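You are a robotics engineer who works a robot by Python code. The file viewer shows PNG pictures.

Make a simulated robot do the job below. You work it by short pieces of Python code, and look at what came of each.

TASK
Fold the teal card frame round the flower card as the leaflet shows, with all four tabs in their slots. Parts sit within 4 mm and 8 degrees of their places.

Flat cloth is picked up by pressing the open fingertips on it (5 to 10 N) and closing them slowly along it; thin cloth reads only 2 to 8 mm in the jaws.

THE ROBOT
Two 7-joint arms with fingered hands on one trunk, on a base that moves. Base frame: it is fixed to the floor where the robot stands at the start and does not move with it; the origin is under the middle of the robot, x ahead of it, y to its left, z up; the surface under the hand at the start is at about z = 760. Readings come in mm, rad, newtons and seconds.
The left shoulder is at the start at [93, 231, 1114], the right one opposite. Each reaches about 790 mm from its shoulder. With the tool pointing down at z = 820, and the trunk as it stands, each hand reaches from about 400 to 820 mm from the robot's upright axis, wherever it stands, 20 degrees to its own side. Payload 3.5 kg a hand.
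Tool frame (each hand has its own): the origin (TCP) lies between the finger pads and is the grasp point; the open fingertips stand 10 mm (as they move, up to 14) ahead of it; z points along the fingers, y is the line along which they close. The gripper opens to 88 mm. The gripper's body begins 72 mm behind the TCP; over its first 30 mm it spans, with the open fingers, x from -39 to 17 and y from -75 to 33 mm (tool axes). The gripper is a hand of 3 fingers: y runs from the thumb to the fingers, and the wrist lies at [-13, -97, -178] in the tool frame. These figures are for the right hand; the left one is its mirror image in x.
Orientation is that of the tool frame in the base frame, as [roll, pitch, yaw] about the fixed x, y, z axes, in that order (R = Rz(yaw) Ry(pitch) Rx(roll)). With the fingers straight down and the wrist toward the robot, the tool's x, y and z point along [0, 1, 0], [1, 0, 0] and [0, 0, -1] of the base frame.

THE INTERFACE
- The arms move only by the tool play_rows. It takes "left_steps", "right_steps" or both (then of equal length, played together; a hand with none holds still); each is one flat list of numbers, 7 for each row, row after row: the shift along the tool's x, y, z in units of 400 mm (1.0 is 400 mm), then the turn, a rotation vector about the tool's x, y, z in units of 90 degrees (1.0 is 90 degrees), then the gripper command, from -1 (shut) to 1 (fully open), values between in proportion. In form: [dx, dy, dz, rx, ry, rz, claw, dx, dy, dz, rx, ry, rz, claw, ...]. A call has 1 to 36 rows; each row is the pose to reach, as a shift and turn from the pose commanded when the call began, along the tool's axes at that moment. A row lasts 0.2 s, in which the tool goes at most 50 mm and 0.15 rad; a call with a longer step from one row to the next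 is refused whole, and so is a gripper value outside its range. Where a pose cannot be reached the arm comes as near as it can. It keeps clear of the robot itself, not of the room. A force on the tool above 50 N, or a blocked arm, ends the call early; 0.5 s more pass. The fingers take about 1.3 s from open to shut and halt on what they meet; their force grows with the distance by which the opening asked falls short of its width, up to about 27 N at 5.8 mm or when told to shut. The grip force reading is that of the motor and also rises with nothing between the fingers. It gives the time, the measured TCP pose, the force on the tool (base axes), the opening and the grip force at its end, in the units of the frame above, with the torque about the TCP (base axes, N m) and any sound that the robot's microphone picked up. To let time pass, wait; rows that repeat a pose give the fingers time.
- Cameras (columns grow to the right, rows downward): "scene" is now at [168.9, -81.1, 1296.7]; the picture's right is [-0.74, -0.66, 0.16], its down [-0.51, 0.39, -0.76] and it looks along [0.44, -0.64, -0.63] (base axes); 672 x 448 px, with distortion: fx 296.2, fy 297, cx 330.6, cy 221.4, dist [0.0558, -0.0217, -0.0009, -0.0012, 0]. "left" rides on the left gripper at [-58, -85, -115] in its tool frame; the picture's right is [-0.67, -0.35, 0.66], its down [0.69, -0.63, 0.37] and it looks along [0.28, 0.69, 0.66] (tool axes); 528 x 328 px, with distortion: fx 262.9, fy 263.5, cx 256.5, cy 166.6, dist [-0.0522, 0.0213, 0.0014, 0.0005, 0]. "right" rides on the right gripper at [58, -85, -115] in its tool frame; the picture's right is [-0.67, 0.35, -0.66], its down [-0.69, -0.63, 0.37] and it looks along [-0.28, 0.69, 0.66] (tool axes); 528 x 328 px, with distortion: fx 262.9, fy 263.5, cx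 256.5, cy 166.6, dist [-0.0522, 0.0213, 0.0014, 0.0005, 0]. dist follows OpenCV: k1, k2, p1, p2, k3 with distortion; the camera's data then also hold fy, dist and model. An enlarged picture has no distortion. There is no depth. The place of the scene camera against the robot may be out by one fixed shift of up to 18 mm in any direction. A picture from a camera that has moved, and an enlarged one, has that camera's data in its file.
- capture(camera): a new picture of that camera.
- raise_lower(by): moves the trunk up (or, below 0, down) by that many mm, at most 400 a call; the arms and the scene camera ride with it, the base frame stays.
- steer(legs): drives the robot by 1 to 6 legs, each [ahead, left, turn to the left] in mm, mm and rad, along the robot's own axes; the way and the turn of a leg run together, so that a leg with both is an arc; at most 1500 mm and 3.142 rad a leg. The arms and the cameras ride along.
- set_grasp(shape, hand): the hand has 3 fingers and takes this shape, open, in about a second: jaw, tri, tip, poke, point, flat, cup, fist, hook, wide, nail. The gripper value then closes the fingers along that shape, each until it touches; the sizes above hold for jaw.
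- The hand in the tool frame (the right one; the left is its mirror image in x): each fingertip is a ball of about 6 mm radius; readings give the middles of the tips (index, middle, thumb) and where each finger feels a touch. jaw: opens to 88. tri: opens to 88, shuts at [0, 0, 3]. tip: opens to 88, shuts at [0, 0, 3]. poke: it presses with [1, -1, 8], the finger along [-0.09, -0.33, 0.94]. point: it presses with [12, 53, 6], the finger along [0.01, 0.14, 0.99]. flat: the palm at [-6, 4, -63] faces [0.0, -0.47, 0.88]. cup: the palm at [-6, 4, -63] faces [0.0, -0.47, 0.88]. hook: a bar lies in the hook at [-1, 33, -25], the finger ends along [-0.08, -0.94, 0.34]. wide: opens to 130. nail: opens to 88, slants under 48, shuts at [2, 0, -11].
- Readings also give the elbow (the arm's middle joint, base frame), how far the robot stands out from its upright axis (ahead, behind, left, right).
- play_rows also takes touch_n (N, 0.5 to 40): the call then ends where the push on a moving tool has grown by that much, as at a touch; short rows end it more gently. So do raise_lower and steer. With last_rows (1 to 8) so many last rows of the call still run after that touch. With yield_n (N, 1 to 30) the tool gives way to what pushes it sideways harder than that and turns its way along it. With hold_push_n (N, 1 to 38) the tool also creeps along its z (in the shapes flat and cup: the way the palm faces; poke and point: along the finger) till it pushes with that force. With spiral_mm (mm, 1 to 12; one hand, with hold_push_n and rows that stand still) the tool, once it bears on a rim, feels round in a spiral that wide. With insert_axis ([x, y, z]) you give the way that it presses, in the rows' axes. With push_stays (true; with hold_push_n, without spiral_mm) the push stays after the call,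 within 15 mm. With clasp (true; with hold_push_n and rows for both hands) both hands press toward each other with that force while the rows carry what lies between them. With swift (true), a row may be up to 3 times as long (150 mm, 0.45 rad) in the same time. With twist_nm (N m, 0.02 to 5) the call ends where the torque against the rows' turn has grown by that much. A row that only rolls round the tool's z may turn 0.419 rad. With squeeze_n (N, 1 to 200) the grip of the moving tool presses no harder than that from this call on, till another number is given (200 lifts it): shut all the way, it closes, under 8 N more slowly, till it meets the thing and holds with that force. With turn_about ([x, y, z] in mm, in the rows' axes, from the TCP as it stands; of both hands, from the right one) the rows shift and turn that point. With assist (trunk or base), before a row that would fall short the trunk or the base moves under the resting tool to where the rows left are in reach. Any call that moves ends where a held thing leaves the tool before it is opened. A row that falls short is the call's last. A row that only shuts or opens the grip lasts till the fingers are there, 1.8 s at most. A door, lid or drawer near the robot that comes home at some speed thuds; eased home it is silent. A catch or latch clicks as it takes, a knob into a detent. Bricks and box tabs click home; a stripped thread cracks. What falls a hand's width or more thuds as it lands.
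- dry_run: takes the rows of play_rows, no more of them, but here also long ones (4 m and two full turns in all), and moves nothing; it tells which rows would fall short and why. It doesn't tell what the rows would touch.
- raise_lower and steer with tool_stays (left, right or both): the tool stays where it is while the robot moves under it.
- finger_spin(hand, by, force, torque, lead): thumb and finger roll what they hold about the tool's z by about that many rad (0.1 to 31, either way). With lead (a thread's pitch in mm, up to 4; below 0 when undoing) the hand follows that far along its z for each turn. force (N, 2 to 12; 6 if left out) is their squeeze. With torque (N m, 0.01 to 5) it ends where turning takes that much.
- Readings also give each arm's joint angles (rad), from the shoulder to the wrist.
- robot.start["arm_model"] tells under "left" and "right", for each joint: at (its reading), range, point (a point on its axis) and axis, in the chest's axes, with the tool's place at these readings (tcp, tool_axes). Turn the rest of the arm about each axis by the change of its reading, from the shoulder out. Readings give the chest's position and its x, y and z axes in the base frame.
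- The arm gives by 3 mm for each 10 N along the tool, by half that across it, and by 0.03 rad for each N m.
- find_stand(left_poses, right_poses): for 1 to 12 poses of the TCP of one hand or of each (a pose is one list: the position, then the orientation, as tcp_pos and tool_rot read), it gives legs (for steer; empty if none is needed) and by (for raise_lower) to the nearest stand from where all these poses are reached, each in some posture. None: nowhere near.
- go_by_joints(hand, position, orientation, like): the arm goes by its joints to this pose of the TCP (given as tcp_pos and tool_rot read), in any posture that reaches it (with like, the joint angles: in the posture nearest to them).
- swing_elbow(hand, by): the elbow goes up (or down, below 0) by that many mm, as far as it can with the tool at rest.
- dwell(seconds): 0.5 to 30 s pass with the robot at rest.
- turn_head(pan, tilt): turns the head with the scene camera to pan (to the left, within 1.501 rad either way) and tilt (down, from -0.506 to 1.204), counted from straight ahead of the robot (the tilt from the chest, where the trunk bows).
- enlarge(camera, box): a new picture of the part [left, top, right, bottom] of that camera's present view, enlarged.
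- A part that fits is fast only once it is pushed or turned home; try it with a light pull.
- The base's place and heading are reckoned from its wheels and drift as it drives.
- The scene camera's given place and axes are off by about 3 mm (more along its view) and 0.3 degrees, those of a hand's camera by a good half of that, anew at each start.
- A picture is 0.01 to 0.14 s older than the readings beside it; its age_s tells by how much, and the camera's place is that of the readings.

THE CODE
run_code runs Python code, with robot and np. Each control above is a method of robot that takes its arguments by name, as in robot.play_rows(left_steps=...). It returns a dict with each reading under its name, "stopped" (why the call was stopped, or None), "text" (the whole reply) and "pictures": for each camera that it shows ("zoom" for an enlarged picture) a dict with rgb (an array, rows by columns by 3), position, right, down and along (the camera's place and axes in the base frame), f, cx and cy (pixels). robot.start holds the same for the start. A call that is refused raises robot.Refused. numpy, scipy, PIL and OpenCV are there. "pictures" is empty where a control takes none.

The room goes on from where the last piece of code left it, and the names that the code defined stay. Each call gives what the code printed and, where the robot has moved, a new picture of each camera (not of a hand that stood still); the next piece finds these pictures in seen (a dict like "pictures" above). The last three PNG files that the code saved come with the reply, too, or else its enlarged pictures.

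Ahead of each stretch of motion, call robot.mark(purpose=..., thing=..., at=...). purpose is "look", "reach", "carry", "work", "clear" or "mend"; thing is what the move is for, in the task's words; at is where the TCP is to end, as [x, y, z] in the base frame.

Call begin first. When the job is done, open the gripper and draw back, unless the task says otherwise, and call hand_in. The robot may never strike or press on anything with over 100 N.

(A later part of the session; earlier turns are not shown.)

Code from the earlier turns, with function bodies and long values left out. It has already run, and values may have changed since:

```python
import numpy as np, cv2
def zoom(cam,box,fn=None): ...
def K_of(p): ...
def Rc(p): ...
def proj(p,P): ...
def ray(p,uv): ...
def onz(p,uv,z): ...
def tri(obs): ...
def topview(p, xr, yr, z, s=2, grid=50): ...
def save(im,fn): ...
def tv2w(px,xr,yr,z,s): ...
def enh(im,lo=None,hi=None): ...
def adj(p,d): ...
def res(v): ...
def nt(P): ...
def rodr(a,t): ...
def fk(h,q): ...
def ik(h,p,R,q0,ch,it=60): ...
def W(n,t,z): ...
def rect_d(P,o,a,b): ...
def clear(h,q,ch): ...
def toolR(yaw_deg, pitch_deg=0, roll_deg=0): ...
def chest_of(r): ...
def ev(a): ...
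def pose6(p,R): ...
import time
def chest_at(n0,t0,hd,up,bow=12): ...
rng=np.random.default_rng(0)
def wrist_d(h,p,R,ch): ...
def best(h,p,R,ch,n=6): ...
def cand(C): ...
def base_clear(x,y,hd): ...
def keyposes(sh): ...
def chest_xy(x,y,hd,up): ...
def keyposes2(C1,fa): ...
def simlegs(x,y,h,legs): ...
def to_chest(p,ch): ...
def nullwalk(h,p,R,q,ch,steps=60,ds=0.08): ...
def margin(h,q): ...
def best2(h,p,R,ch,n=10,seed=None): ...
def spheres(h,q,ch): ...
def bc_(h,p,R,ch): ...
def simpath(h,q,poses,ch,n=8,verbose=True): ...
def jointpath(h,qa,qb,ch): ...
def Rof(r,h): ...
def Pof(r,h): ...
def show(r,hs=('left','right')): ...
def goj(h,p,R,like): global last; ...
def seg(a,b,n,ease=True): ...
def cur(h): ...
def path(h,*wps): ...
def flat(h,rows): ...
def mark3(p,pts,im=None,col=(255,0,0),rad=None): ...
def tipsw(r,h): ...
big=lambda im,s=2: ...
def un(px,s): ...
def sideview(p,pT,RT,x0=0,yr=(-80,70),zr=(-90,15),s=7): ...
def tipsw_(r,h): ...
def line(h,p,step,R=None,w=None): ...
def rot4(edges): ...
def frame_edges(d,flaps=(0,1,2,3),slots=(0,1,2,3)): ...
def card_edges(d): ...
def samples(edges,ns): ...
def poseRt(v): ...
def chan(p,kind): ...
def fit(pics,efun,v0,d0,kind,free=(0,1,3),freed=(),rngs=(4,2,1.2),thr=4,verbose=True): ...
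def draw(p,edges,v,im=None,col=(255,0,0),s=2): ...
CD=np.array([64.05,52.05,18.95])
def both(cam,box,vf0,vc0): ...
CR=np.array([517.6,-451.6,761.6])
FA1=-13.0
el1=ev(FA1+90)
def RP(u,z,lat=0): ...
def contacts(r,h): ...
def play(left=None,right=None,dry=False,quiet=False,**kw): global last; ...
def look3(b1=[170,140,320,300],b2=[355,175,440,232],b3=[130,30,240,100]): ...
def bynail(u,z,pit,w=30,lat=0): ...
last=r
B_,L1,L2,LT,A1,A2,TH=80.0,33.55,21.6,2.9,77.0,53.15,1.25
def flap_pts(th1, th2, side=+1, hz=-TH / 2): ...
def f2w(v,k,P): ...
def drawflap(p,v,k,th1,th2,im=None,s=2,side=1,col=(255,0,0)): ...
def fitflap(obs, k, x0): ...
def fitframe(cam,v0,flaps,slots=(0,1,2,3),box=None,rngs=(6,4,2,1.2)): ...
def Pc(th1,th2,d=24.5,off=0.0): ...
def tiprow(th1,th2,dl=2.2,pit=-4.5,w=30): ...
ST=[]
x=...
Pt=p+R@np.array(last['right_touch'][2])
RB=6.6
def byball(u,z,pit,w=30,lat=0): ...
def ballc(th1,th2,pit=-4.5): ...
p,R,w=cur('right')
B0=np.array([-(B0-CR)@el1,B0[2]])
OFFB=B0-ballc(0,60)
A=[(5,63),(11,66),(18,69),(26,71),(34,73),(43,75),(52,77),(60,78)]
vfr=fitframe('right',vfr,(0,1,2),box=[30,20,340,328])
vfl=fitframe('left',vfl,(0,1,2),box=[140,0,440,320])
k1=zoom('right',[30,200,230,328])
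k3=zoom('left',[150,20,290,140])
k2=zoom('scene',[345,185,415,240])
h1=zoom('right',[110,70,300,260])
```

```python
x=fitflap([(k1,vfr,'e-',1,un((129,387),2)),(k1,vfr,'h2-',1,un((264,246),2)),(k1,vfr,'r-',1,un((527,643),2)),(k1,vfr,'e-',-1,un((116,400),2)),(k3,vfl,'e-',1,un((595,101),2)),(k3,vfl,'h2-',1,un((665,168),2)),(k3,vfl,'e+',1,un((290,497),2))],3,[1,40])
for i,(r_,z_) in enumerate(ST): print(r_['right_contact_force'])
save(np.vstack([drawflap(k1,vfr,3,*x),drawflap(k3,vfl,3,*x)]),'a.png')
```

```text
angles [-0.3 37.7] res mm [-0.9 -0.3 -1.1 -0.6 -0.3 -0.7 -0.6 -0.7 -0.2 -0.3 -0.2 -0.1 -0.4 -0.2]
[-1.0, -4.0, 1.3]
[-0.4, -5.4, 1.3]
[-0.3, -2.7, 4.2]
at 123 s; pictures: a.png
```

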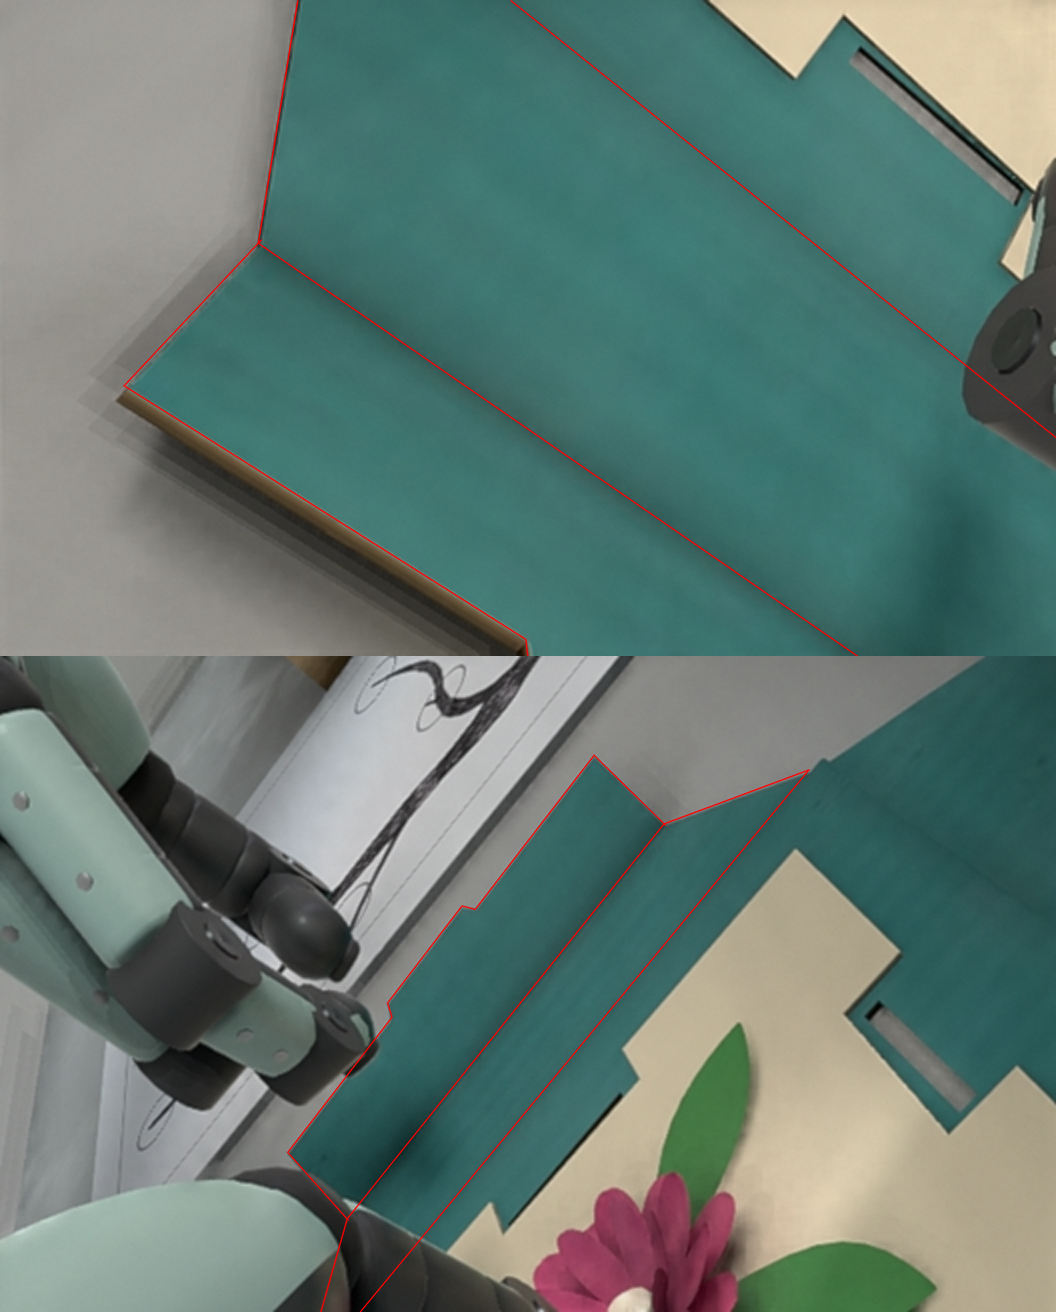

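```python
def circles(w):
    # tool-frame (y,z,r) of the finger outline in the nail shape; last value: 1 = nail lip
    tb=np.array([-(w/2+5.3),-10.8]); th_=tb+[-18.4,-7.6]; ib=np.array([w/2+5.8,-10.5]); ih=ib+[12.7,-5.1]
    c=[(*tb,6.4),(-(w/2+3.7),-4.8,1.0)]+[(*(tb+(th_-tb)*a),6.2) for a in (.33,.66,1)]
    c+=[(*ib,6.0),(w/2+3.7,-4.7,1.0),(*(ib+ih)/2,5.8),(*ih,5.6)]+[(y,-29,5.8) for y in (4.5,12,20,29)]
    return np.array(c)
def world_circles(u,z,pit,w):
    c=circles(w); rel=c[:,:2]-c[0,:2]; a=np.radians(pit)
    return np.c_[u-(rel[:,0]*np.cos(a)-rel[:,1]*np.sin(a)), z-(rel[:,0]*np.sin(a)+rel[:,1]*np.cos(a)), c[:,2]]
def simulate(wps,par,th0,rest0=None,step=0.02,settle=500,log=None):
    # wps: list of (u,z,pitch,w) of the thumb ball; par: rows (mu,M1y,M2y,springback deg,du,dz)
    par=np.array(par,float); n=len(par); mu=par[:,0:1]; My=par[:,1:3]; sb=np.radians(par[:,3:4]); k=My/sb; d0=par[:,4:6]
    th=np.radians(np.broadcast_to(np.array(th0,float),(n,2))).copy(); rest=th.copy() if rest0 is None else np.radians(np.broadcast_to(np.array(rest0,float),(n,2))).copy()
    xi=np.zeros((2,n,13)); xf=np.zeros(n); kc=3.0; Cs=[world_circles(*w_) for w_ in wps]; out=[]; Fmax=np.zeros(n); prev=Cs[0]; dth=np.zeros((n,2))
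    for A,Bc in zip(Cs,Cs[1:]+[Cs[-1]]):
        m=int(np.abs(Bc-A).max()/step) or settle
        for i in range(1,m+1):
            Cc=A+(Bc-A)*i/m; dC=Cc-prev; prev=Cc
            cu=Cc[None,:,0]+d0[:,0:1]; cz=Cc[None,:,1]+d0[:,1:2]; ph=th[:,0]+th[:,1]
            h2u=80+L1*np.cos(th[:,0]); h2z=L1*np.sin(th[:,0]); tau=np.zeros((n,2)); Fu=np.zeros(n); Fz=np.zeros(n)
            for j,(ou,oz,an,L) in enumerate(((np.full(n,80.),np.zeros(n),th[:,0],L1),(h2u,h2z,ph,24.5))):
                du,dz=np.cos(an)[:,None],np.sin(an)[:,None]; ru,rz=cu-ou[:,None],cz-oz[:,None]
                s=np.clip(ru*du+rz*dz,0,L); nu,nz=s*du-ru,s*dz-rz; ds=np.hypot(nu,nz)+1e-9; nu/=ds; nz/=ds
                N=kc*np.clip(Cc[None,:,2]+0.62-ds,0,None); pu,pz=ou[:,None]+s*du-0.62*nu,oz[:,None]+s*dz-0.62*nz
                vu=-dth[:,0:1]*pz-j*dth[:,1:2]*(pz-h2z[:,None]); vz=dth[:,0:1]*(pu-80)+j*dth[:,1:2]*(pu-h2u[:,None])
                xi[j]=np.clip(xi[j]+(dC[None,:,0]-vu)*(-nz)+(dC[None,:,1]-vz)*nu,-mu*N/kc,mu*N/kc); T=kc*xi[j]
                fu,fz=N*nu-T*nz,N*nz+T*nu; Fu+=fu.sum(1); Fz+=fz.sum(1)
                tau[:,0]+=((pu-80)*fz-pz*fu).sum(1)
                if j: tau[:,1]+=((pu-h2u[:,None])*fz-(pz-h2z[:,None])*fu).sum(1)
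            tu,tz=h2u+24.5*np.cos(ph),h2z+24.5*np.sin(ph)
            fl=np.where(tu<52.5,1.9,np.where((tu>54.6)&(tu<57.1),-0.6,0.9)); N=6*np.clip(fl-tz,0,None)*(tu<80)
            ins=(tz<0.4)&(tu>53)&(tu<59); N=np.where(ins,6*np.clip(-0.6-tz,0,None),N); fu=np.where(ins,6*(np.clip(54.6-tu,0,None)-np.clip(tu-57.1,0,None)),0)
            xf=np.clip(xf-(-dth[:,0]*tz-dth[:,1]*(tz-h2z)),-0.5*N/6,0.5*N/6); fu=fu+6*xf
            tau[:,0]+=(tu-80)*N-tz*fu+6*np.clip(-h2z,0,None)*L1; tau[:,1]+=(tu-h2u)*N-(tz-h2z)*fu
            rest=np.clip(rest,th-sb,th+sb); dth=(tau-k*(th-rest))/np.array([16000.,7000.]); th=th+dth; Fmax=np.maximum(Fmax,np.hypot(Fu,Fz))
        out.append((np.degrees(th).copy(),np.degrees(rest).copy(),np.c_[tu,tz],np.c_[Fu,Fz]))
    return out,Fmax
PAR=[(mu,M1,40,sb,du,dz) for mu in (0.5,1.0) for M1 in (40,60) for sb,du,dz in ((25,0,0),(33,1,1),(33,-1,-1))]
def onface(th1,th2,d,pit=-4.5,w=30): return (*Pc(th1,th2,d,7.0),pit,w)
def report(out,Fm,wps):
    for w_,o in zip(wps[1:]+[wps[-1]],out): print(np.round(w_,0),' '.join('%3d/%3d'%tuple(a) for a in o[0]))
    print('rest            ',' '.join('%3d/%3d'%tuple(a) for a in out[-1][1])); print('Fmax',Fm.round(1))
t0_=time.time()
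wps=[(140,7,-4.5,30),onface(0,45,21),onface(3,60,21),onface(10,75,20),onface(25,85,19),onface(45,90,18),onface(65,95,18),onface(70,110,18,0),onface(66,130,18,8),onface(60,150,18,15)]
out,Fm=simulate(wps,PAR,(0,38)); report(out,Fm,wps); print(time.time()-t0_)
```

```text
[133.  10.  -4.  30.]   2/ 40   2/ 40   2/ 40   2/ 40   2/ 40   2/ 40   1/ 40   1/ 40   1/ 40   1/ 40   1/ 40   1/ 40
[129.  17.  -4.  30.]  10/ 45   9/ 45  10/ 45   9/ 46   9/ 46   9/ 46   9/ 46   8/ 46   9/ 47   8/ 47   8/ 47   8/ 48
[122.  25.  -4.  30.]  20/ 53  19/ 53  21/ 54  18/ 57  18/ 57  19/ 59  18/ 58  17/ 58  18/ 61  17/ 59  17/ 59  18/ 61
[110.  34.  -4.  30.]  37/ 61  36/ 61  39/ 63  35/ 66  34/ 65  36/ 68  34/ 67  33/ 65  36/ 69  34/ 68  33/ 66  35/ 70
[96. 41. -4. 30.]  60/ 63  57/ 63  62/ 65  57/ 70  55/ 67  60/ 72  57/ 71  55/ 67  59/ 74  56/ 72  54/ 68  58/ 75
[80. 43. -4. 30.]  84/ 64  81/ 65  88/ 63  81/ 72  78/ 70  85/ 73  81/ 73  78/ 71  84/ 75  80/ 75  78/ 72  83/ 77
[73. 39.  0. 30.]  92/ 77  87/ 94  98/ 66  89/100  85/ 97  93/ 86  89/100  85/ 97  92/105  88/101  85/ 97  92/105
[74. 32.  8. 30.]  82/128  74/129  95/138  73/131  69/127  84/132  82/138  79/134  84/144  81/137  78/132  84/144
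[78. 26. 15. 30.]  63/151  59/147  91/183  63/150  57/146  61/150  64/152  64/150  64/152  64/151  62/149  64/152
[78. 26. 15. 30.]  63/150  57/146  91/183  62/150  55/145  60/150  64/151  62/149  64/152  64/151  60/148  63/152
rest              67/126  54/114  65/150  64/125  52/113  60/117  64/131  52/120  59/125  63/129  52/118  59/123
Fmax [37.8 15.  37.3 19.2  6.  40.2 36.8 25.3 41.7 34.  22.8 40.5]
0.9372632503509521
at 123 s; pictures: none, as the robot has not moved
```

```python
def wcirc(Wp):
    u,z,pit,w=[Wp[:,i:i+1] for i in range(4)]; c0=circles(0); c1=circles(2)-c0
    cy=c0[None,:,0]+c1[None,:,0]*w/2; cz=c0[None,:,1]+0*w; ry=cy-cy[:,:1]; rz=cz-cz[:,:1]; a=np.radians(pit)
    return u-(ry*np.cos(a)-rz*np.sin(a)), z-(ry*np.sin(a)+rz*np.cos(a))
RAD=circles(0)[:,2][None].astype(np.float32)
def simb(WP,par,th0,rest0=None,step=0.03,settle=300):
    # WP: (n,k,4) paths, par: (n,6)
    f=np.float32; par=np.array(par,f); n=len(par); mu=par[:,0:1]; My=par[:,1:3]; sb=np.radians(par[:,3:4]); k=My/sb
    th=np.radians(np.broadcast_to(np.array(th0,f),(n,2))).copy(); rest=th.copy() if rest0 is None else np.radians(np.broadcast_to(np.array(rest0,f),(n,2))).copy()
    xi=np.zeros((2,n,13),f); xf=np.zeros(n,f); kc=3.0; out=[]; Fmax=np.zeros(n,f); Tip=np.zeros(n,f); dth=np.zeros((n,2),f); damp=np.array([13000.,5000.],f)
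    Cs=[wcirc(WP[:,i]) for i in range(WP.shape[1])]; Cs=[((a+par[:,4:5]).astype(f),(b+par[:,5:6]).astype(f)) for a,b in Cs]; h1u=np.full(n,80,f); z0=np.zeros(n,f)
    for A,Bc in zip(Cs,Cs[1:]+[Cs[-1]]):
        m=int(np.percentile(np.hypot(Bc[0]-A[0],Bc[1]-A[1])[:,[0,5]].max(1),80)/step) or settle
        dU,dZ=(Bc[0]-A[0])/m,(Bc[1]-A[1])/m; cu,cz=A[0].copy(),A[1].copy()
        for i in range(m):
            cu+=dU; cz+=dZ; ph=th[:,0]+th[:,1]
            h2u=80+f(L1)*np.cos(th[:,0]); h2z=f(L1)*np.sin(th[:,0]); tau=np.zeros((n,2),f); Fu=0; Fz=0
            for j,(ou,oz,an,L) in enumerate(((h1u,z0,th[:,0],L1),(h2u,h2z,ph,24.5))):
                du,dz=np.cos(an)[:,None],np.sin(an)[:,None]; ru,rz=cu-ou[:,None],cz-oz[:,None]
                s=np.clip(ru*du+rz*dz,0,L); nu,nz=s*du-ru,s*dz-rz; ds=np.sqrt(nu*nu+nz*nz)+1e-6; nu/=ds; nz/=ds
                N=kc*np.maximum(RAD+0.62-ds,0); pu,pz=cu+(ds-0.62)*nu-80,cz+(ds-0.62)*nz
                vu=-dth[:,0:1]*pz; vz=dth[:,0:1]*pu
                if j: qu,qz=pu-(h2u[:,None]-80),pz-h2z[:,None]; vu=vu-dth[:,1:2]*qz; vz=vz+dth[:,1:2]*qu
                lim=mu*N/kc; xi[j]=np.minimum(np.maximum(xi[j]-(dU-vu)*nz+(dZ-vz)*nu,-lim),lim); T=kc*xi[j]
                fu,fz=N*nu-T*nz,N*nz+T*nu; Fu=Fu+fu.sum(1); Fz=Fz+fz.sum(1); tau[:,0]+=(pu*fz-pz*fu).sum(1)
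                if j: tau[:,1]+=(qu*fz-qz*fu).sum(1)
            Tip=np.maximum(Tip,tau[:,0]+160*Fz)
            tu,tz=h2u+24.5*np.cos(ph),h2z+24.5*np.sin(ph)
            fl=np.where(tu<52.5,1.9,np.where((tu>54.6)&(tu<57.1),-0.6,0.9)); N=6*np.maximum(fl-tz,0)*(tu<80)
            ins=(tz<0.3)&(tu>53.6)&(tu<58.1); N=np.where(ins,6*np.maximum(-0.6-tz,0),N); fu=np.where(ins,6*(np.maximum(54.6-tu,0)-np.maximum(tu-57.1,0)),0)
            xf=np.clip(xf+dth[:,0]*tz+dth[:,1]*(tz-h2z),-0.5*N/6,0.5*N/6); fu=fu+6*xf
            tau[:,0]+=(tu-80)*N-tz*fu+6*np.maximum(-h2z,0)*L1; tau[:,1]+=(tu-h2u)*N-(tz-h2z)*fu
            rest=np.clip(rest,th-sb,th+sb); dth=((tau-k*(th-rest))/damp).astype(f); th=th+dth; Fmax=np.maximum(Fmax,np.hypot(Fu,Fz))
        out.append((np.degrees(th).copy(),np.degrees(rest).copy(),np.c_[tu,tz],np.c_[Fu,Fz]))
    return out,Fmax,Tip
def run1(wps,PAR,th0,rest0=None):
    out,Fm,Tp=simb(np.repeat(np.array(wps,float)[None],len(PAR),0),PAR,th0,rest0,step=0.02); report(out,Fm,list(wps)); print('tip',Tp.round(0)); return out
PAR=[(0.5,40,40,25,0,0),(0.5,60,40,33,1,1),(0.5,40,40,33,-1,-1),(0.5,60,40,25,-1,1),(1.0,40,40,33,1,-1),(1.0,60,40,33,0,0),(1.2,40,40,25,1,1),(1.2,60,40,33,-1,-1)]
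def cem(x0,sig,build,cost,th0,PAR,its=10,pop=48,rest0=None,tmax=100):
    x=np.array(x0,float); sg=np.array(sig,float); t0=time.time(); bst=(1e9,x)
    for it in range(its):
        X=x+sg*rng.normal(size=(pop,)+x.shape); X[0]=x; WP=np.repeat(np.array([build(a) for a in X]),len(PAR),0)
        o=simb(WP,np.tile(PAR,(pop,1)),th0,rest0,step=0.04,settle=150); c=cost(WP,*o).reshape(pop,-1); c=0.5*c.mean(1)+0.5*c.max(1); i=np.argsort(c)[:pop//6]
        if c[i[0]]<bst[0]: bst=(c[i[0]],X[i[0]].copy())
        x=X[i].mean(0); sg=0.65*sg+0.35*X[i].std(0)*1.15
        if time.time()-t0>tmax: break
    print('cost',bst[0],'its',it+1,round(time.time()-t0)); return bst[1],x
def buildI(x): return np.array([(140,7,-4.5,30)]+[(a[0],a[1],np.clip(a[2],-8,25),30) for a in x])
def costI(WP,out,Fm,Tp):
    th,rest=out[-1][0],out[-1][1]
    return (np.maximum(48-rest[:,0],0)/8)**2+(np.maximum(rest[:,0]-85,0)/8)**2+(np.maximum(np.abs(th[:,1]-146)-5,0)/6)**2+(np.maximum(Fm-3.5,0)/1.5)**2+(np.maximum(Tp-300,0)/60)**2+0.002*(WP[:,:,2].max(1))**2
x0=[(129,15,-4.5),(118,27,-4.5),(102,36,-4.5),(86,38,0),(78,34,8),(78,26,15)]
xb,xm=cem(x0,[(3,3,1)]*2+[(4,3,3)]*4,buildI,costI,(0,38),PAR,its=16)
wI=buildI(xm); _=run1(wI,PAR,(0,38))
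```

```text
cost 0.9686671538718072 its 16 17
[133.  20.  -2.  30.]   8/ 44   7/ 46   8/ 44   9/ 46   6/ 45   7/ 47   7/ 46   7/ 47
[119.  32.  -4.  30.]  26/ 57  22/ 61  27/ 58  24/ 62  20/ 63  21/ 65  21/ 63  22/ 66
[100.  39.  -7.  30.]  45/ 81  40/ 82  47/ 84  45/ 83  39/ 88  41/ 87  39/ 84  43/ 90
[76. 48. -2. 30.]  80/ 65  75/ 69  85/ 62  75/ 74  80/ 68  79/ 68  77/ 67  81/ 70
[87. 34. 13. 30.]  51/125  45/120  57/133  45/122  51/129  50/125  48/120  54/130
[88. 28. 13. 30.]  48/148  40/138  47/150  40/139  48/153  46/146  42/140  52/155
[88. 28. 13. 30.]  47/147  40/138  45/148  40/139  47/152  46/146  42/140  51/154
rest              55/123  42/105  52/117  50/114  47/120  46/113  52/115  48/122
Fmax [3.7 2.8 4.3 3.  5.  3.7 3.1 5.4]
tip [41. 43. 33. 79. 11. 36. 34. 31.]
at 123 s; pictures: none, as the robot has not moved
```

```python
PT=[(mu,M1,40,sb,0,0) for mu in (0.3,0.5,0.8,1.2) for M1,sb in ((40,25),(60,25),(60,33))]
wA=[(*(ballc(0,60)+[0.5,0.5]),-4.5,30),(*(ballc(0,60)-[0.6,0.9]),-4.5,30)]+[(*(ballc(*x)-[0.3,0.4]),-4.5,30) for x in A]
print('with lip'); _=run1(wA,PT,(0,60),(0,35))
RAD0=RAD.copy(); RAD[0,1]=0.0; RAD[0,6]=0.0
_c=circles
def circles(w):
    c=_c(w); c[1,:2]=c[0,:2]; c[6,:2]=c[5,:2]; return c
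print('no lip'); _=run1(wA,PT,(0,60),(0,35))
circles_nolip=circles; circles=_c; RAD=RAD0.copy()
```

```text
with lip
[130.  25.  -4.  30.]   0/ 56   0/ 56   0/ 56   0/ 56   0/ 56   0/ 56   0/ 56   0/ 56   0/ 56   0/ 56   0/ 56   0/ 57
[127.  30.  -4.  30.]   4/ 59   4/ 59   3/ 60   4/ 59   4/ 59   3/ 60   4/ 60   4/ 60   4/ 60   3/ 60   3/ 60   4/ 60
[123.  35.  -4.  30.]   9/ 63   9/ 64   9/ 64   9/ 63   9/ 63   9/ 64   9/ 64   9/ 64   9/ 64   9/ 64   9/ 64   9/ 64
[118.  39.  -4.  30.]  15/ 68  15/ 69  15/ 68  16/ 68  15/ 68  15/ 68  16/ 68  15/ 68  16/ 68  15/ 68  15/ 68  16/ 68
[112.  44.  -4.  30.]  23/ 71  11/ 57  23/ 71  23/ 71  22/ 72  23/ 71  23/ 71  23/ 71  23/ 71  23/ 71  23/ 72  23/ 71
[105.  47.  -4.  30.]  31/ 74   0/ 47  30/ 75  31/ 74  30/ 75  30/ 74  31/ 74  30/ 74  31/ 74  30/ 74  30/ 75  31/ 74
[98. 49. -4. 30.]  39/ 77   0/ 47  39/ 78  40/ 77  39/ 78  39/ 77  39/ 77  39/ 77  39/ 77  39/ 77  39/ 78  40/ 77
[90. 50. -4. 30.]  48/ 80   0/ 47  48/ 81  49/ 80  48/ 81  48/ 80  48/ 80  48/ 80  48/ 80  48/ 80  48/ 80  48/ 80
[83. 50. -4. 30.]  56/ 82   0/ 47  27/ 55  57/ 81  56/ 83  56/ 82  57/ 81  56/ 82  56/ 82  56/ 82  56/ 82  57/ 81
[83. 50. -4. 30.]  56/ 82   0/ 47  19/ 50  57/ 81  56/ 82  56/ 82  57/ 81  56/ 82  56/ 82  56/ 82  56/ 82  57/ 81
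rest              31/ 57   0/ 47  18/ 50  32/ 56  31/ 58  23/ 49  32/ 56  31/ 57  23/ 49  31/ 57  31/ 57  24/ 48
Fmax [4.7 4.7 4.4 4.9 4.9 4.6 5.2 5.2 4.7 5.5 5.5 4.6]
tip [ 8. 23. 25. 29. 63. 25. 33. 63. 24. 38. 64. 25.]
no lip
[130.  25.  -4.  30.]   0/ 39   0/ 39   0/ 42   0/ 39   0/ 39   0/ 42   0/ 39   0/ 39   0/ 44   0/ 53   0/ 53   0/ 56
[127.  30.  -4.  30.]   0/ 35   0/ 35   0/ 35   0/ 35   0/ 35   0/ 35   0/ 35   0/ 35   0/ 35   3/ 57   3/ 57   3/ 61
[123.  35.  -4.  30.]   0/ 35   0/ 35   0/ 35   0/ 35   0/ 35   0/ 35   0/ 35   0/ 35   0/ 35   9/ 61   8/ 62   9/ 64
[118.  39.  -4.  30.]   0/ 35   0/ 35   0/ 35   0/ 35   0/ 35   0/ 35   0/ 35   0/ 35   0/ 35  15/ 66   0/ 37  15/ 68
[112.  44.  -4.  30.]   0/ 35   0/ 35   0/ 35   0/ 35   0/ 35   0/ 35   0/ 35   0/ 35   0/ 35  22/ 70   0/ 37  23/ 71
[105.  47.  -4.  30.]   0/ 35   0/ 35   0/ 35   0/ 35   0/ 35   0/ 35   0/ 35   0/ 35   0/ 35   4/ 46   0/ 37  13/ 50
[98. 49. -4. 30.]   0/ 35   0/ 35   0/ 35   0/ 35   0/ 35   0/ 35   0/ 35   0/ 35   0/ 35   0/ 46   0/ 37   0/ 40
[90. 50. -4. 30.]   0/ 35   0/ 35   0/ 35   0/ 35   0/ 35   0/ 35   0/ 35   0/ 35   0/ 35   0/ 46   0/ 37   0/ 40
[83. 50. -4. 30.]   0/ 35   0/ 35   0/ 35   0/ 35   0/ 35   0/ 35   0/ 35   0/ 35   0/ 35   0/ 46   0/ 37   0/ 40
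[83. 50. -4. 30.]   0/ 35   0/ 35   0/ 35   0/ 35   0/ 35   0/ 35   0/ 35   0/ 35   0/ 35   0/ 46   0/ 37   0/ 40
rest               0/ 34   0/ 34   0/ 34   0/ 34   0/ 34   0/ 34   0/ 34   0/ 34   0/ 34   0/ 46   0/ 37   0/ 40
Fmax [0.1 0.1 0.4 0.2 0.2 0.5 0.2 0.2 1.1 4.1 4.1 4.2]
tip [0. 0. 0. 0. 0. 0. 0. 0. 0. 0. 0. 1.]
at 123 s; pictures: none, as the robot has not moved
```

```python
import inspect
def simb(WP,par,th0,rest0=None,step=0.03,settle=300):
    # par: mu,M1y,M2y,springback,du,dz,strip length,lip(0/1)
    f=np.float32; par=np.array(par,f); n=len(par); mu=np.repeat(par[:,0:1],13,1); mu[:,[1,6]]=0.35; My=par[:,1:3]; sb=np.radians(par[:,3:4]); k=My/sb
    RD=np.repeat(RAD0,n,0); RD[:,[1,6]]=np.where(par[:,7:8]>0,1.0,-9)
    th=np.radians(np.broadcast_to(np.array(th0,f),(n,2))).copy(); rest=th.copy() if rest0 is None else np.radians(np.broadcast_to(np.array(rest0,f),(n,2))).copy()
    xi=np.zeros((2,n,13),f); xf=np.zeros(n,f); kc=3.0; out=[]; Fmax=np.zeros(n,f); Tip=np.zeros(n,f); dth=np.zeros((n,2),f); damp=np.array([13000.,5000.],f)
    Cs=[wcirc(WP[:,i]) for i in range(WP.shape[1])]; Cs=[((a+par[:,4:5]).astype(f),(b+par[:,5:6]).astype(f)) for a,b in Cs]; h1u=np.full(n,80,f); z0=np.zeros(n,f)
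    for A,Bc in zip(Cs,Cs[1:]+[Cs[-1]]):
        m=int(np.percentile(np.hypot(Bc[0]-A[0],Bc[1]-A[1])[:,[0,5]].max(1),80)/step) or settle
        dU,dZ=(Bc[0]-A[0])/m,(Bc[1]-A[1])/m; cu,cz=A[0].copy(),A[1].copy()
        for i in range(m):
            cu+=dU; cz+=dZ; ph=th[:,0]+th[:,1]
            h2u=80+f(L1)*np.cos(th[:,0]); h2z=f(L1)*np.sin(th[:,0]); tau=np.zeros((n,2),f); Fu=0; Fz=0
            for j,(ou,oz,an,L) in enumerate(((h1u,z0,th[:,0],L1),(h2u,h2z,ph,par[:,6:7]))):
                du,dz=np.cos(an)[:,None],np.sin(an)[:,None]; ru,rz=cu-ou[:,None],cz-oz[:,None]
                s=np.minimum(np.maximum(ru*du+rz*dz,0),L); nu,nz=s*du-ru,s*dz-rz; ds=np.sqrt(nu*nu+nz*nz)+1e-6; nu/=ds; nz/=ds
                N=kc*np.maximum(RD+0.62-ds,0); pu,pz=cu+(ds-0.62)*nu-80,cz+(ds-0.62)*nz
                vu=-dth[:,0:1]*pz; vz=dth[:,0:1]*pu
                if j: qu,qz=pu-(h2u[:,None]-80),pz-h2z[:,None]; vu=vu-dth[:,1:2]*qz; vz=vz+dth[:,1:2]*qu
                lim=mu*N/kc; xi[j]=np.minimum(np.maximum(xi[j]-(dU-vu)*nz+(dZ-vz)*nu,-lim),lim); T=kc*xi[j]
                fu,fz=N*nu-T*nz,N*nz+T*nu; Fu=Fu+fu.sum(1); Fz=Fz+fz.sum(1); tau[:,0]+=(pu*fz-pz*fu).sum(1)
                if j: tau[:,1]+=(qu*fz-qz*fu).sum(1)
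            Tip=np.maximum(Tip,tau[:,0]+160*Fz)
            tu,tz=h2u+24.5*np.cos(ph),h2z+24.5*np.sin(ph)
            fl=np.where(tu<52.5,1.9,np.where((tu>54.6)&(tu<57.1),-0.6,0.9)); N=6*np.maximum(fl-tz,0)*(tu<80)
            ins=(tz<0.3)&(tu>53.6)&(tu<58.1); N=np.where(ins,6*np.maximum(-0.6-tz,0),N); fu=np.where(ins,6*(np.maximum(54.6-tu,0)-np.maximum(tu-57.1,0)),0)
            xf=np.clip(xf+dth[:,0]*tz+dth[:,1]*(tz-h2z),-0.5*N/6,0.5*N/6); fu=fu+6*xf
            tau[:,0]+=(tu-80)*N-tz*fu+6*np.maximum(-h2z,0)*L1; tau[:,1]+=(tu-h2u)*N-(tz-h2z)*fu
            rest=np.clip(rest,th-sb,th+sb); dth=((tau-k*(th-rest))/damp).astype(f); th=th+dth; Fmax=np.maximum(Fmax,np.hypot(Fu,Fz))
        out.append((np.degrees(th).copy(),np.degrees(rest).copy(),np.c_[tu,tz],np.c_[Fu,Fz]))
    return out,Fmax,Tip
PAR=[(0.6,40,40,25,0,0,24.5,1),(0.6,60,40,30,1,1,22,0),(0.6,40,40,30,-1,-1,24.5,0),(0.8,60,40,25,-1,1,22,1),(1.0,40,40,30,1,-1,24.5,1),(1.0,60,40,25,0,0,22,0),(1.3,60,40,25,1,1,22,0),(1.3,60,40,30,-1,-1,24.5,1)]
def buildI(x): return np.array([(140,7.5,-4.5,30),(131,8,-4.5,30)]+[(a[0],a[1],np.clip(a[2],-6,22),30) for a in x])
x0=[(125,20,-4.5),(114,29,-4.5),(100,35,-4.5),(88,36,2),(85,32,8),(86,27,13)]
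xb,xm=cem(x0,[(2,2,1)]*2+[(3,2.5,3)]*4,buildI,costI,(0,38),PAR,its=22,pop=60)
wI=buildI(xm); _=run1(wI,PAR,(0,38))
```

```text
cost 0.566902678370995 its 22 26
[131.   8.  -4.  30.]   2/ 40   2/ 40   2/ 40   3/ 42   0/ 39   1/ 40   1/ 41   1/ 41
[126.  26.  -6.  30.]  19/ 44  17/ 47  20/ 44  19/ 47  18/ 43  18/ 46  18/ 46  19/ 45
[114.  32.  -3.  30.]  28/ 65  26/ 67  29/ 66  29/ 66  26/ 66  27/ 67  26/ 65  29/ 67
[103.  38.  -1.  30.]  44/ 74  41/ 75  46/ 76  46/ 73  42/ 76  43/ 75  42/ 73  46/ 78
[79. 50.  0. 30.]  77/ 58  72/ 62  80/ 56  74/ 62  78/ 55  74/ 62  74/ 59  77/ 61
[87. 30. 11. 30.]  50/141  44/131  52/143  47/135  48/144  49/137  46/132  50/144
[86. 27.  8. 30.]  47/149  44/142  48/150  48/146  44/152  50/149  47/144  48/152
[86. 27.  8. 30.]  46/149  44/142  46/150  48/146  43/151  50/150  47/144  47/152
rest              52/124  42/112  50/120  49/121  48/122  49/125  49/119  47/122
Fmax [3.6 3.3 4.3 2.9 4.  4.5 3.6 3.9]
tip [127. 137. 114. 198. 116. 199. 205. 193.]
at 123 s; pictures: none, as the robot has not moved
```

```python
PW=[(0.4,40,40,25,0,0,24.5,1),(0.4,60,40,33,0,0,24.5,1),(1.0,80,40,25,0,0,24.5,1),(1.0,80,40,33,1,1,24.5,0),(1.0,30,40,30,0,0,24.5,1),(1.0,60,40,42,0,0,24.5,1),(1.0,60,40,18,0,0,24.5,1),(1.0,60,40,28,2,2,24.5,0),(1.0,60,40,28,-2,-2,24.5,1)]
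wI=[(142,8.5,-4.5,30),(132,9,-4.5,30),(128,15,-4.5,30),(124,24,-4.5,30),(114,32,-3,30),(103,38,-1,30),(91,43,0,30),(79,48.5,0,30),(87,30,10,30),(86,27,10,30)]
_=run1(wI,PW,(0,38))
```

```text
[132.   9.  -4.  30.]   2/ 39   2/ 40   1/ 41   1/ 41   2/ 40   1/ 41   2/ 40   2/ 41   1/ 40
[128.  15.  -4.  30.]  10/ 44   9/ 46   6/ 50   6/ 50   8/ 47   7/ 50   7/ 49   7/ 48   7/ 51
[124.  24.  -4.  30.]  20/ 45  19/ 48  19/ 49  18/ 49  21/ 44  19/ 48  19/ 48  18/ 47  20/ 50
[114  32  -3  30]  34/ 55  32/ 60  32/ 60  30/ 60  34/ 55  32/ 60  32/ 57  30/ 57  34/ 62
[103  38  -1  30]  53/ 52  48/ 66  47/ 67  45/ 66  50/ 61  48/ 67  48/ 66  44/ 63  51/ 72
[91 43  0 30]  73/ 45  67/ 61  67/ 63  64/ 62  70/ 54  68/ 61  67/ 62  63/ 59  72/ 67
[79. 48.  0. 30.]  84/ 45  81/ 53  80/ 57  78/ 55  85/ 43  81/ 54  80/ 56  78/ 49  85/ 56
[87 30 10 30]  89/ 37  48/139  54/144  51/133  60/143  46/138  57/148  50/128  55/150
[86 27 10 30]  91/ 37  45/147  51/152  52/147  57/152  42/145  55/155  51/142  53/157
[86 27 10 30]  91/ 37  45/147  51/152  50/146  57/152  39/144  54/155  52/143  53/156
rest              68/ 37  48/114  55/127  45/114  55/122  39/103  62/137  50/115  57/129
Fmax [ 4.5  4.4  4.2  5.5 24.7  4.3  5.   5.   7.5]
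tip [131. 136. 280. 204. 120. 144. 245. 183. 160.]
at 123 s; pictures: none, as the robot has not moved
```

```python
OFFB=np.array([-15.4,760.6])
def dens(wps,step=7.0,a0=None):
    out=[]; prev=np.array(wps[0],float) if a0 is None else np.array(a0,float); seq=wps[1:] if a0 is None else wps
    for w_ in seq:
        w_=np.array(w_,float); m=max(1,int(np.ceil(max(np.hypot(*(w_-prev)[:2])/step,abs(w_[2]-prev[2])/6,abs(w_[3]-prev[3])/10)-1e-6)))
        out+=[prev+(w_-prev)*(i+1)/m for i in range(m)]; prev=w_
    return out
def rowsR(pts): return [byball(a[0]+OFFB[0],a[1]+OFFB[1],a[2],a[3]) for a in pts]
def ballnow():
    p,R,w=cur('right'); B=p+R@np.array([0,-(w/2+5.3),-10.8]); return np.array([-(B-CR)@el1-OFFB[0],B[2]-OFFB[1],-np.degrees(np.arcsin(R[2,1])),w])
print(ballnow())
robot.mark(purpose='work',thing='fold the right flap of the teal frame',at=[float(a) for a in rowsR([wI[7]])[0][0]])
pts=dens([(105,44,-4.5,30),(130,34,-4.5,30),(143,22,-4.5,30),(144,11,-4.5,30)],20,ballnow())+dens(wI[:8],7,(144,11,-4.5,30))
print(len(pts))
r=play(right=rowsR(pts)+rowsR(pts[-1:])*2)
k1=zoom('right',[60,110,330,328],'a.png'); k2=zoom('scene',[325,160,430,240],'b.png'); k3=zoom('left',[130,10,290,140],'c.png')
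```

```text
[84.65282445 49.66063174 -4.5        30.        ]
21
t 127.7 stopped: None chest [7.2, -325.7, 1116.8]
right [508.0, -494.0, 798.8] yaw 77.0 pitch 0.1 roll -0.3 F [0.3, -1.2, 0.8] w 29.8 g 0.1 tips [[0.8, 20.6, -9.8], [-6.8, -3.1, -40.2], [1.5, -20.7, -11.1]] q [1.74, 0.42, -1.94, 1.02, -0.64, 0.86, 1.52] clear leaf 99
  > left_mean force: [0.48, -0.74, 11.57]
  > left_still pressing with: 12
  > left_touch: [[-2.2, 44.8, 8.7], -, [-1.3, -49.5, 6.9]]
  > right_mean force: [-0.02, -0.64, 0.28]
  > right_touch: [-, -, [-2.9, -16.9, -5.0]]
  > right joints allow a turn about the tool's z of: [1.047, -0.349]
  > stops so far: 2
at 129 s; pictures: scene, right, a.png, b.png, c.png
```

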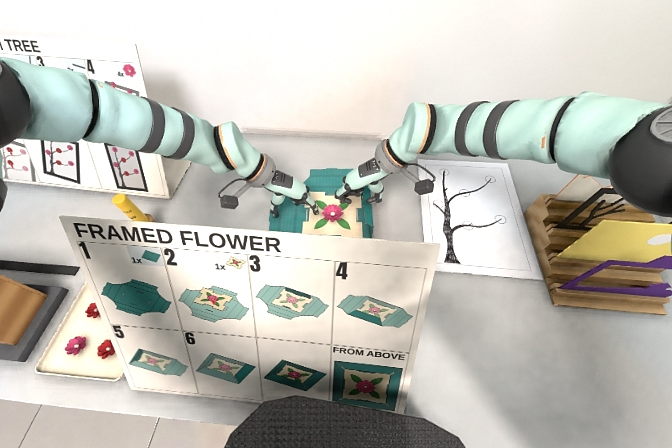

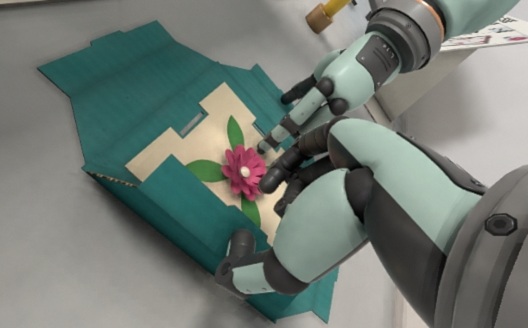

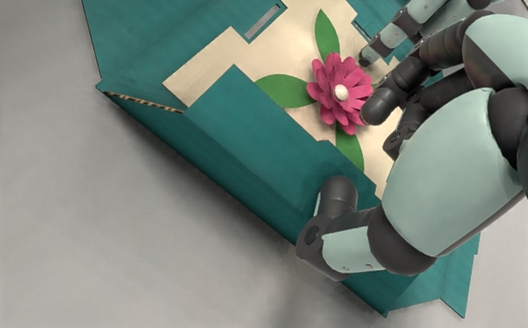

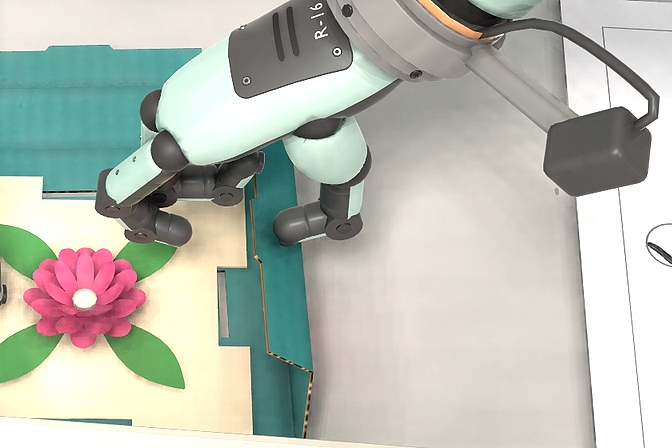

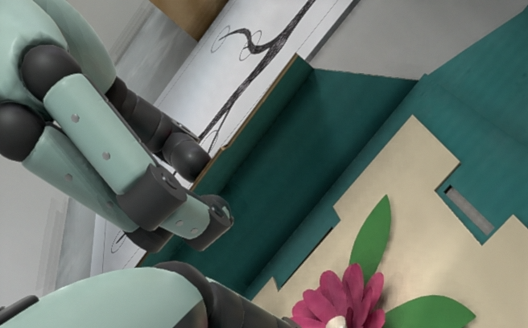

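```python
vfr=fitframe('right',vfr,(0,1,2),box=[30,20,340,328],rngs=(3,2,1.2)); vfl=fitframe('left',vfl,(0,1,2),box=[140,0,440,320],rngs=(3,2,1.2))
x=fitflap([(k1,vfr,'e-',-1,(235,64.5)),(k1,vfr,'g2-',-1,(184,112)),(k1,vfr,'t-',-1,(328,141)),(k3,vfl,'e-',1,(298,54)),(k3,vfl,'h2-',1,(313,68))],3,[80,55])
p,R=Pof(last,'right'),Rof(last,'right'); Pt=p+R@np.array(last['right_touch'][2]); Pt=np.array([-(Pt-CR)@el1,Pt[2]])-OFFB; print('contact',Pt,'H2',Pc(*x,0),'tip',Pc(*x))
save(np.vstack([drawflap(k1,vfr,3,*x,side=-1),drawflap(k3,vfl,3,*x)]),'a.png')
```

```text
pose [ 518.75 -437.47  761.1   -13.09    0.      0.  ] dims [] n 403 mad 0.11
pose [ 517.92 -439.73  761.03  -13.35    0.      0.  ] dims [] n 443 mad 0.11
angles [85.8 52.6] res mm [-1.4 -1.  -0.9 -0.3 -0.9 -1.6 -0.7 -0.8  0.5  0. ]
contact [75.76180857 43.25823588] H2 [82.4366459 33.4613995] tip [64.11492492 49.72683956]
at 132 s; pictures: a.png
```

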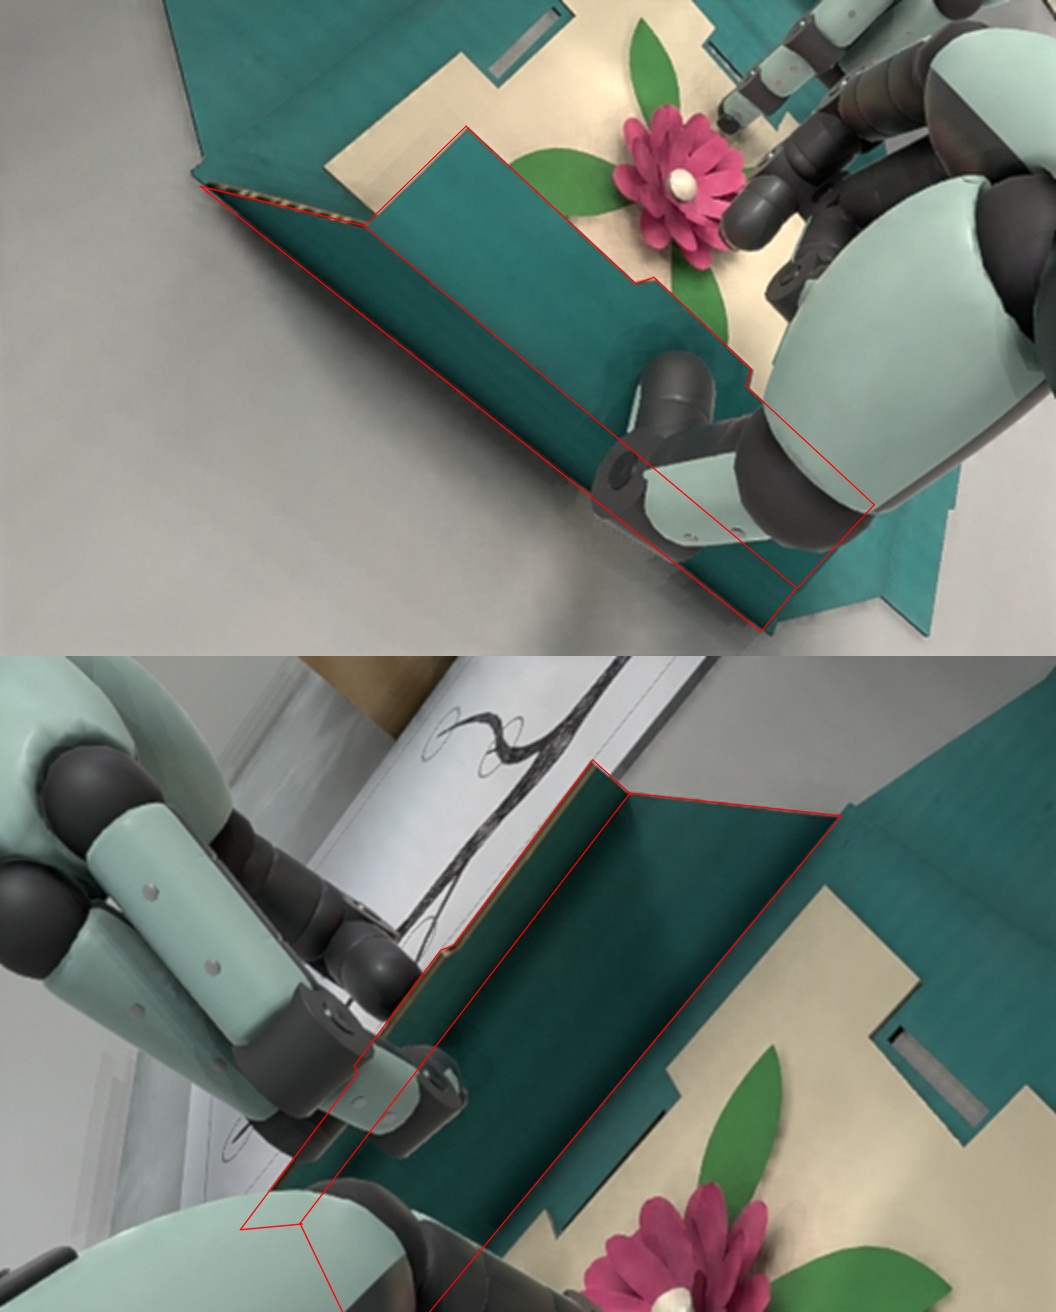

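```python
def circles(w):
    tb=np.array([-(w/2+5.3),-10.8]); th_=tb+[-18.4,-7.6]; ib=np.array([w/2+5.8,-10.5]); ih=ib+[12.7,-5.1]
    c=[(*tb,6.2),(-(w/2+2.7),-5.1,1.0)]+[(*(tb+(th_-tb)*a),6.2) for a in (.33,.66,1)]
    c+=[(*ib,6.0),(w/2+3.0,-4.8,1.0),(*(ib+ih)/2,5.8),(*ih,5.6)]+[(y,-29,5.8) for y in (4.5,12,20,29)]
    return np.array(c)
RAD0=circles(0)[:,2][None].astype(np.float32)
src=simb.__code__
def simb(WP,par,th0,rest0=None,step=0.03,settle=400):
    # par: mu nail,M1y,M2y,springback,du,dz,strip length,mu pad
    f=np.float32; par=np.array(par,f); n=len(par); mu=np.repeat(par[:,7:8],13,1); mu[:,[1,6]]=par[:,0:1]; My=par[:,1:3]; sb=np.radians(par[:,3:4]); k=My/sb; RD=RAD0
    th=np.radians(np.broadcast_to(np.array(th0,f),(n,2))).copy(); rest=th.copy() if rest0 is None else np.radians(np.broadcast_to(np.array(rest0,f),(n,2))).copy()
    xi=np.zeros((2,n,13),f); xf=np.zeros(n,f); kc=1.5; kf=3.0; out=[]; Fmax=np.zeros(n,f); Tip=np.zeros(n,f); dth=np.zeros((n,2),f); damp=np.array([6500.,2500.],f)
    Cs=[wcirc(WP[:,i]) for i in range(WP.shape[1])]; Cs=[((a+par[:,4:5]).astype(f),(b+par[:,5:6]).astype(f)) for a,b in Cs]; h1u=np.full(n,80,f); z0=np.zeros(n,f)
    for A,Bc in zip(Cs,Cs[1:]+[Cs[-1]]):
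        m=int(np.percentile(np.hypot(Bc[0]-A[0],Bc[1]-A[1])[:,[0,5]].max(1),80)/step) or settle
        dU,dZ=(Bc[0]-A[0])/m,(Bc[1]-A[1])/m; cu,cz=A[0].copy(),A[1].copy()
        for i in range(m):
            cu+=dU; cz+=dZ; ph=th[:,0]+th[:,1]
            h2u=80+f(L1)*np.cos(th[:,0]); h2z=f(L1)*np.sin(th[:,0]); tau=np.zeros((n,2),f); Fu=0; Fz=0
            for j,(ou,oz,an,L) in enumerate(((h1u,z0,th[:,0],L1),(h2u,h2z,ph,par[:,6:7]))):
                du,dz=np.cos(an)[:,None],np.sin(an)[:,None]; ru,rz=cu-ou[:,None],cz-oz[:,None]
                s=np.minimum(np.maximum(ru*du+rz*dz,0),L); nu,nz=s*du-ru,s*dz-rz; ds=np.sqrt(nu*nu+nz*nz)+1e-6; nu/=ds; nz/=ds
                N=kc*np.maximum(RD+0.92-ds,0); pu,pz=cu+(ds-0.62)*nu-80,cz+(ds-0.62)*nz
                vu=-dth[:,0:1]*pz; vz=dth[:,0:1]*pu
                if j: qu,qz=pu-(h2u[:,None]-80),pz-h2z[:,None]; vu=vu-dth[:,1:2]*qz; vz=vz+dth[:,1:2]*qu
                lim=mu*N/kc; xi[j]=np.minimum(np.maximum(xi[j]-(dU-vu)*nz+(dZ-vz)*nu,-lim),lim); T=kc*xi[j]
                fu,fz=N*nu-T*nz,N*nz+T*nu; Fu=Fu+fu.sum(1); Fz=Fz+fz.sum(1); tau[:,0]+=(pu*fz-pz*fu).sum(1)
                if j: tau[:,1]+=(qu*fz-qz*fu).sum(1)
            Tip=np.maximum(Tip,tau[:,0]+160*Fz)
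            tu,tz=h2u+24.5*np.cos(ph),h2z+24.5*np.sin(ph)
            fl=np.where(tu<52.5,1.9,np.where((tu>54.6)&(tu<57.1),-0.6,0.9)); N=kf*np.maximum(fl-tz,0)*(tu<80)
            ins=(tz<0.2)&(tu>53.6)&(tu<58.1); N=np.where(ins,kf*np.maximum(-0.6-tz,0),N); fu=np.where(ins,kf*(np.maximum(54.6-tu,0)-np.maximum(tu-57.1,0)),0)
            xf=np.clip(xf+dth[:,0]*tz+dth[:,1]*(tz-h2z),-0.5*N/kf,0.5*N/kf); fu=fu+kf*xf
            tau[:,0]+=(tu-80)*N-tz*fu+kf*np.maximum(-h2z,0)*L1; tau[:,1]+=(tu-h2u)*N-(tz-h2z)*fu
            rest=np.clip(rest,th-sb,th+sb); dth=((tau-k*(th-rest))/damp).astype(f); th=th+dth; Fmax=np.maximum(Fmax,np.hypot(Fu,Fz))
        out.append((np.degrees(th).copy(),np.degrees(rest).copy(),np.c_[tu,tz],np.c_[Fu,Fz]))
    return out,Fmax,Tip
PAR=[(0.3,28,19,28,0,0,24.5,1),(0.3,28,16,33,1,1,22.5,1),(0.45,28,19,33,-1,-1,24.5,1),(0.45,28,24,25,-1,1,22.5,1),(0.7,28,19,28,1,-1,24.5,1),(0.7,28,16,28,0,0,22.5,1),(1.0,28,19,25,1,1,22.5,1),(1.0,28,19,33,-1,-1,24.5,1)]
w0=[(a[0]-1.4,a[1]-0.5,a[2],a[3]) for a in wI[:8]]
_=run1(w0,PAR,(0,38))
def buildP(x): return np.array([(77.6,48,0,30)]+[(a[0],a[1],np.clip(a[2],-6,22),30) for a in x])
def costP(WP,out,Fm,Tp):
    th,rest=out[-1][0],out[-1][1]
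    return (np.maximum(50-rest[:,0],0)/8)**2+(np.maximum(np.abs(th[:,1]-148)-4,0)/6)**2+(np.maximum(Fm-2.5,0)/1.0)**2+0.002*(WP[:,:,2].max(1))**2
xb,xm=cem([(72,47,2),(74,41,6),(80,34,10),(85,27,12)],[(3,2,3)]*4,buildP,costP,(86,53),PAR,its=20,pop=60,rest0=(57,38))
wP=buildP(xm); _=run1(wP,PAR,(86,53),(57,38))
```

```text
[131.   8.  -4.  30.]   2/ 41   2/ 42   2/ 41   4/ 42   1/ 40   2/ 42   2/ 41   2/ 41
[127.  14.  -4.  30.]   8/ 51   7/ 51   8/ 52  10/ 51   6/ 49   7/ 52   8/ 50   8/ 52
[123.  24.  -4.  30.]  21/ 49  20/ 49  21/ 50  23/ 48  19/ 48  20/ 49  20/ 48  21/ 50
[113.  32.  -3.  30.]  35/ 60  33/ 60  36/ 62  38/ 55  32/ 61  34/ 61  34/ 57  36/ 62
[102.  38.  -1.  30.]  52/ 67  49/ 66  53/ 71  55/ 58  48/ 72  51/ 69  50/ 63  53/ 71
[90. 42.  0. 30.]  72/ 59  69/ 60  75/ 62  76/ 47  69/ 69  72/ 61  70/ 57  75/ 62
[78. 48.  0. 30.]  85/ 51  81/ 56  88/ 50  87/ 45  84/ 56  85/ 53  85/ 47  89/ 47
[78. 48.  0. 30.]  85/ 51  80/ 57  88/ 51  87/ 45  84/ 56  85/ 53  85/ 47  89/ 48
rest              57/ 40  48/ 37  55/ 39  62/ 37  56/ 47  57/ 42  60/ 39  56/ 39
Fmax [3.  1.7 3.9 3.2 2.9 2.4 2.3 3.9]
tip [ 93.  84.  74. 100.  85. 100. 110.  74.]
cost 0.3404466713751137 its 20 14
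[88. 57.  3. 30.]  69/ 43  66/ 43  70/ 44  70/ 41  69/ 42  68/ 44  68/ 41  70/ 44
[71. 45.  6. 30.]  85/ 76  81/ 78  82/ 85  85/ 73  76/ 91  75/ 90  72/ 89  79/ 89
[97. 29.  7. 30.]  35/131  35/126  31/135  34/128  27/130  31/130  24/124  26/133
[83. 28.  7. 30.]  57/148  56/146  56/150  60/146  54/151  57/149  52/143  56/150
[83. 28.  7. 30.]  57/148  56/146  56/150  60/146  54/151  57/149  52/143  56/150
rest              57/121  56/113  56/118  59/122  55/124  57/122  49/118  56/117
Fmax [2.  1.6 3.2 2.9 1.9 1.8 1.6 3.2]
tip [27. 22. 24. 28. 28. 26. 31. 27.]
at 132 s; pictures: none, as the robot has not moved
```

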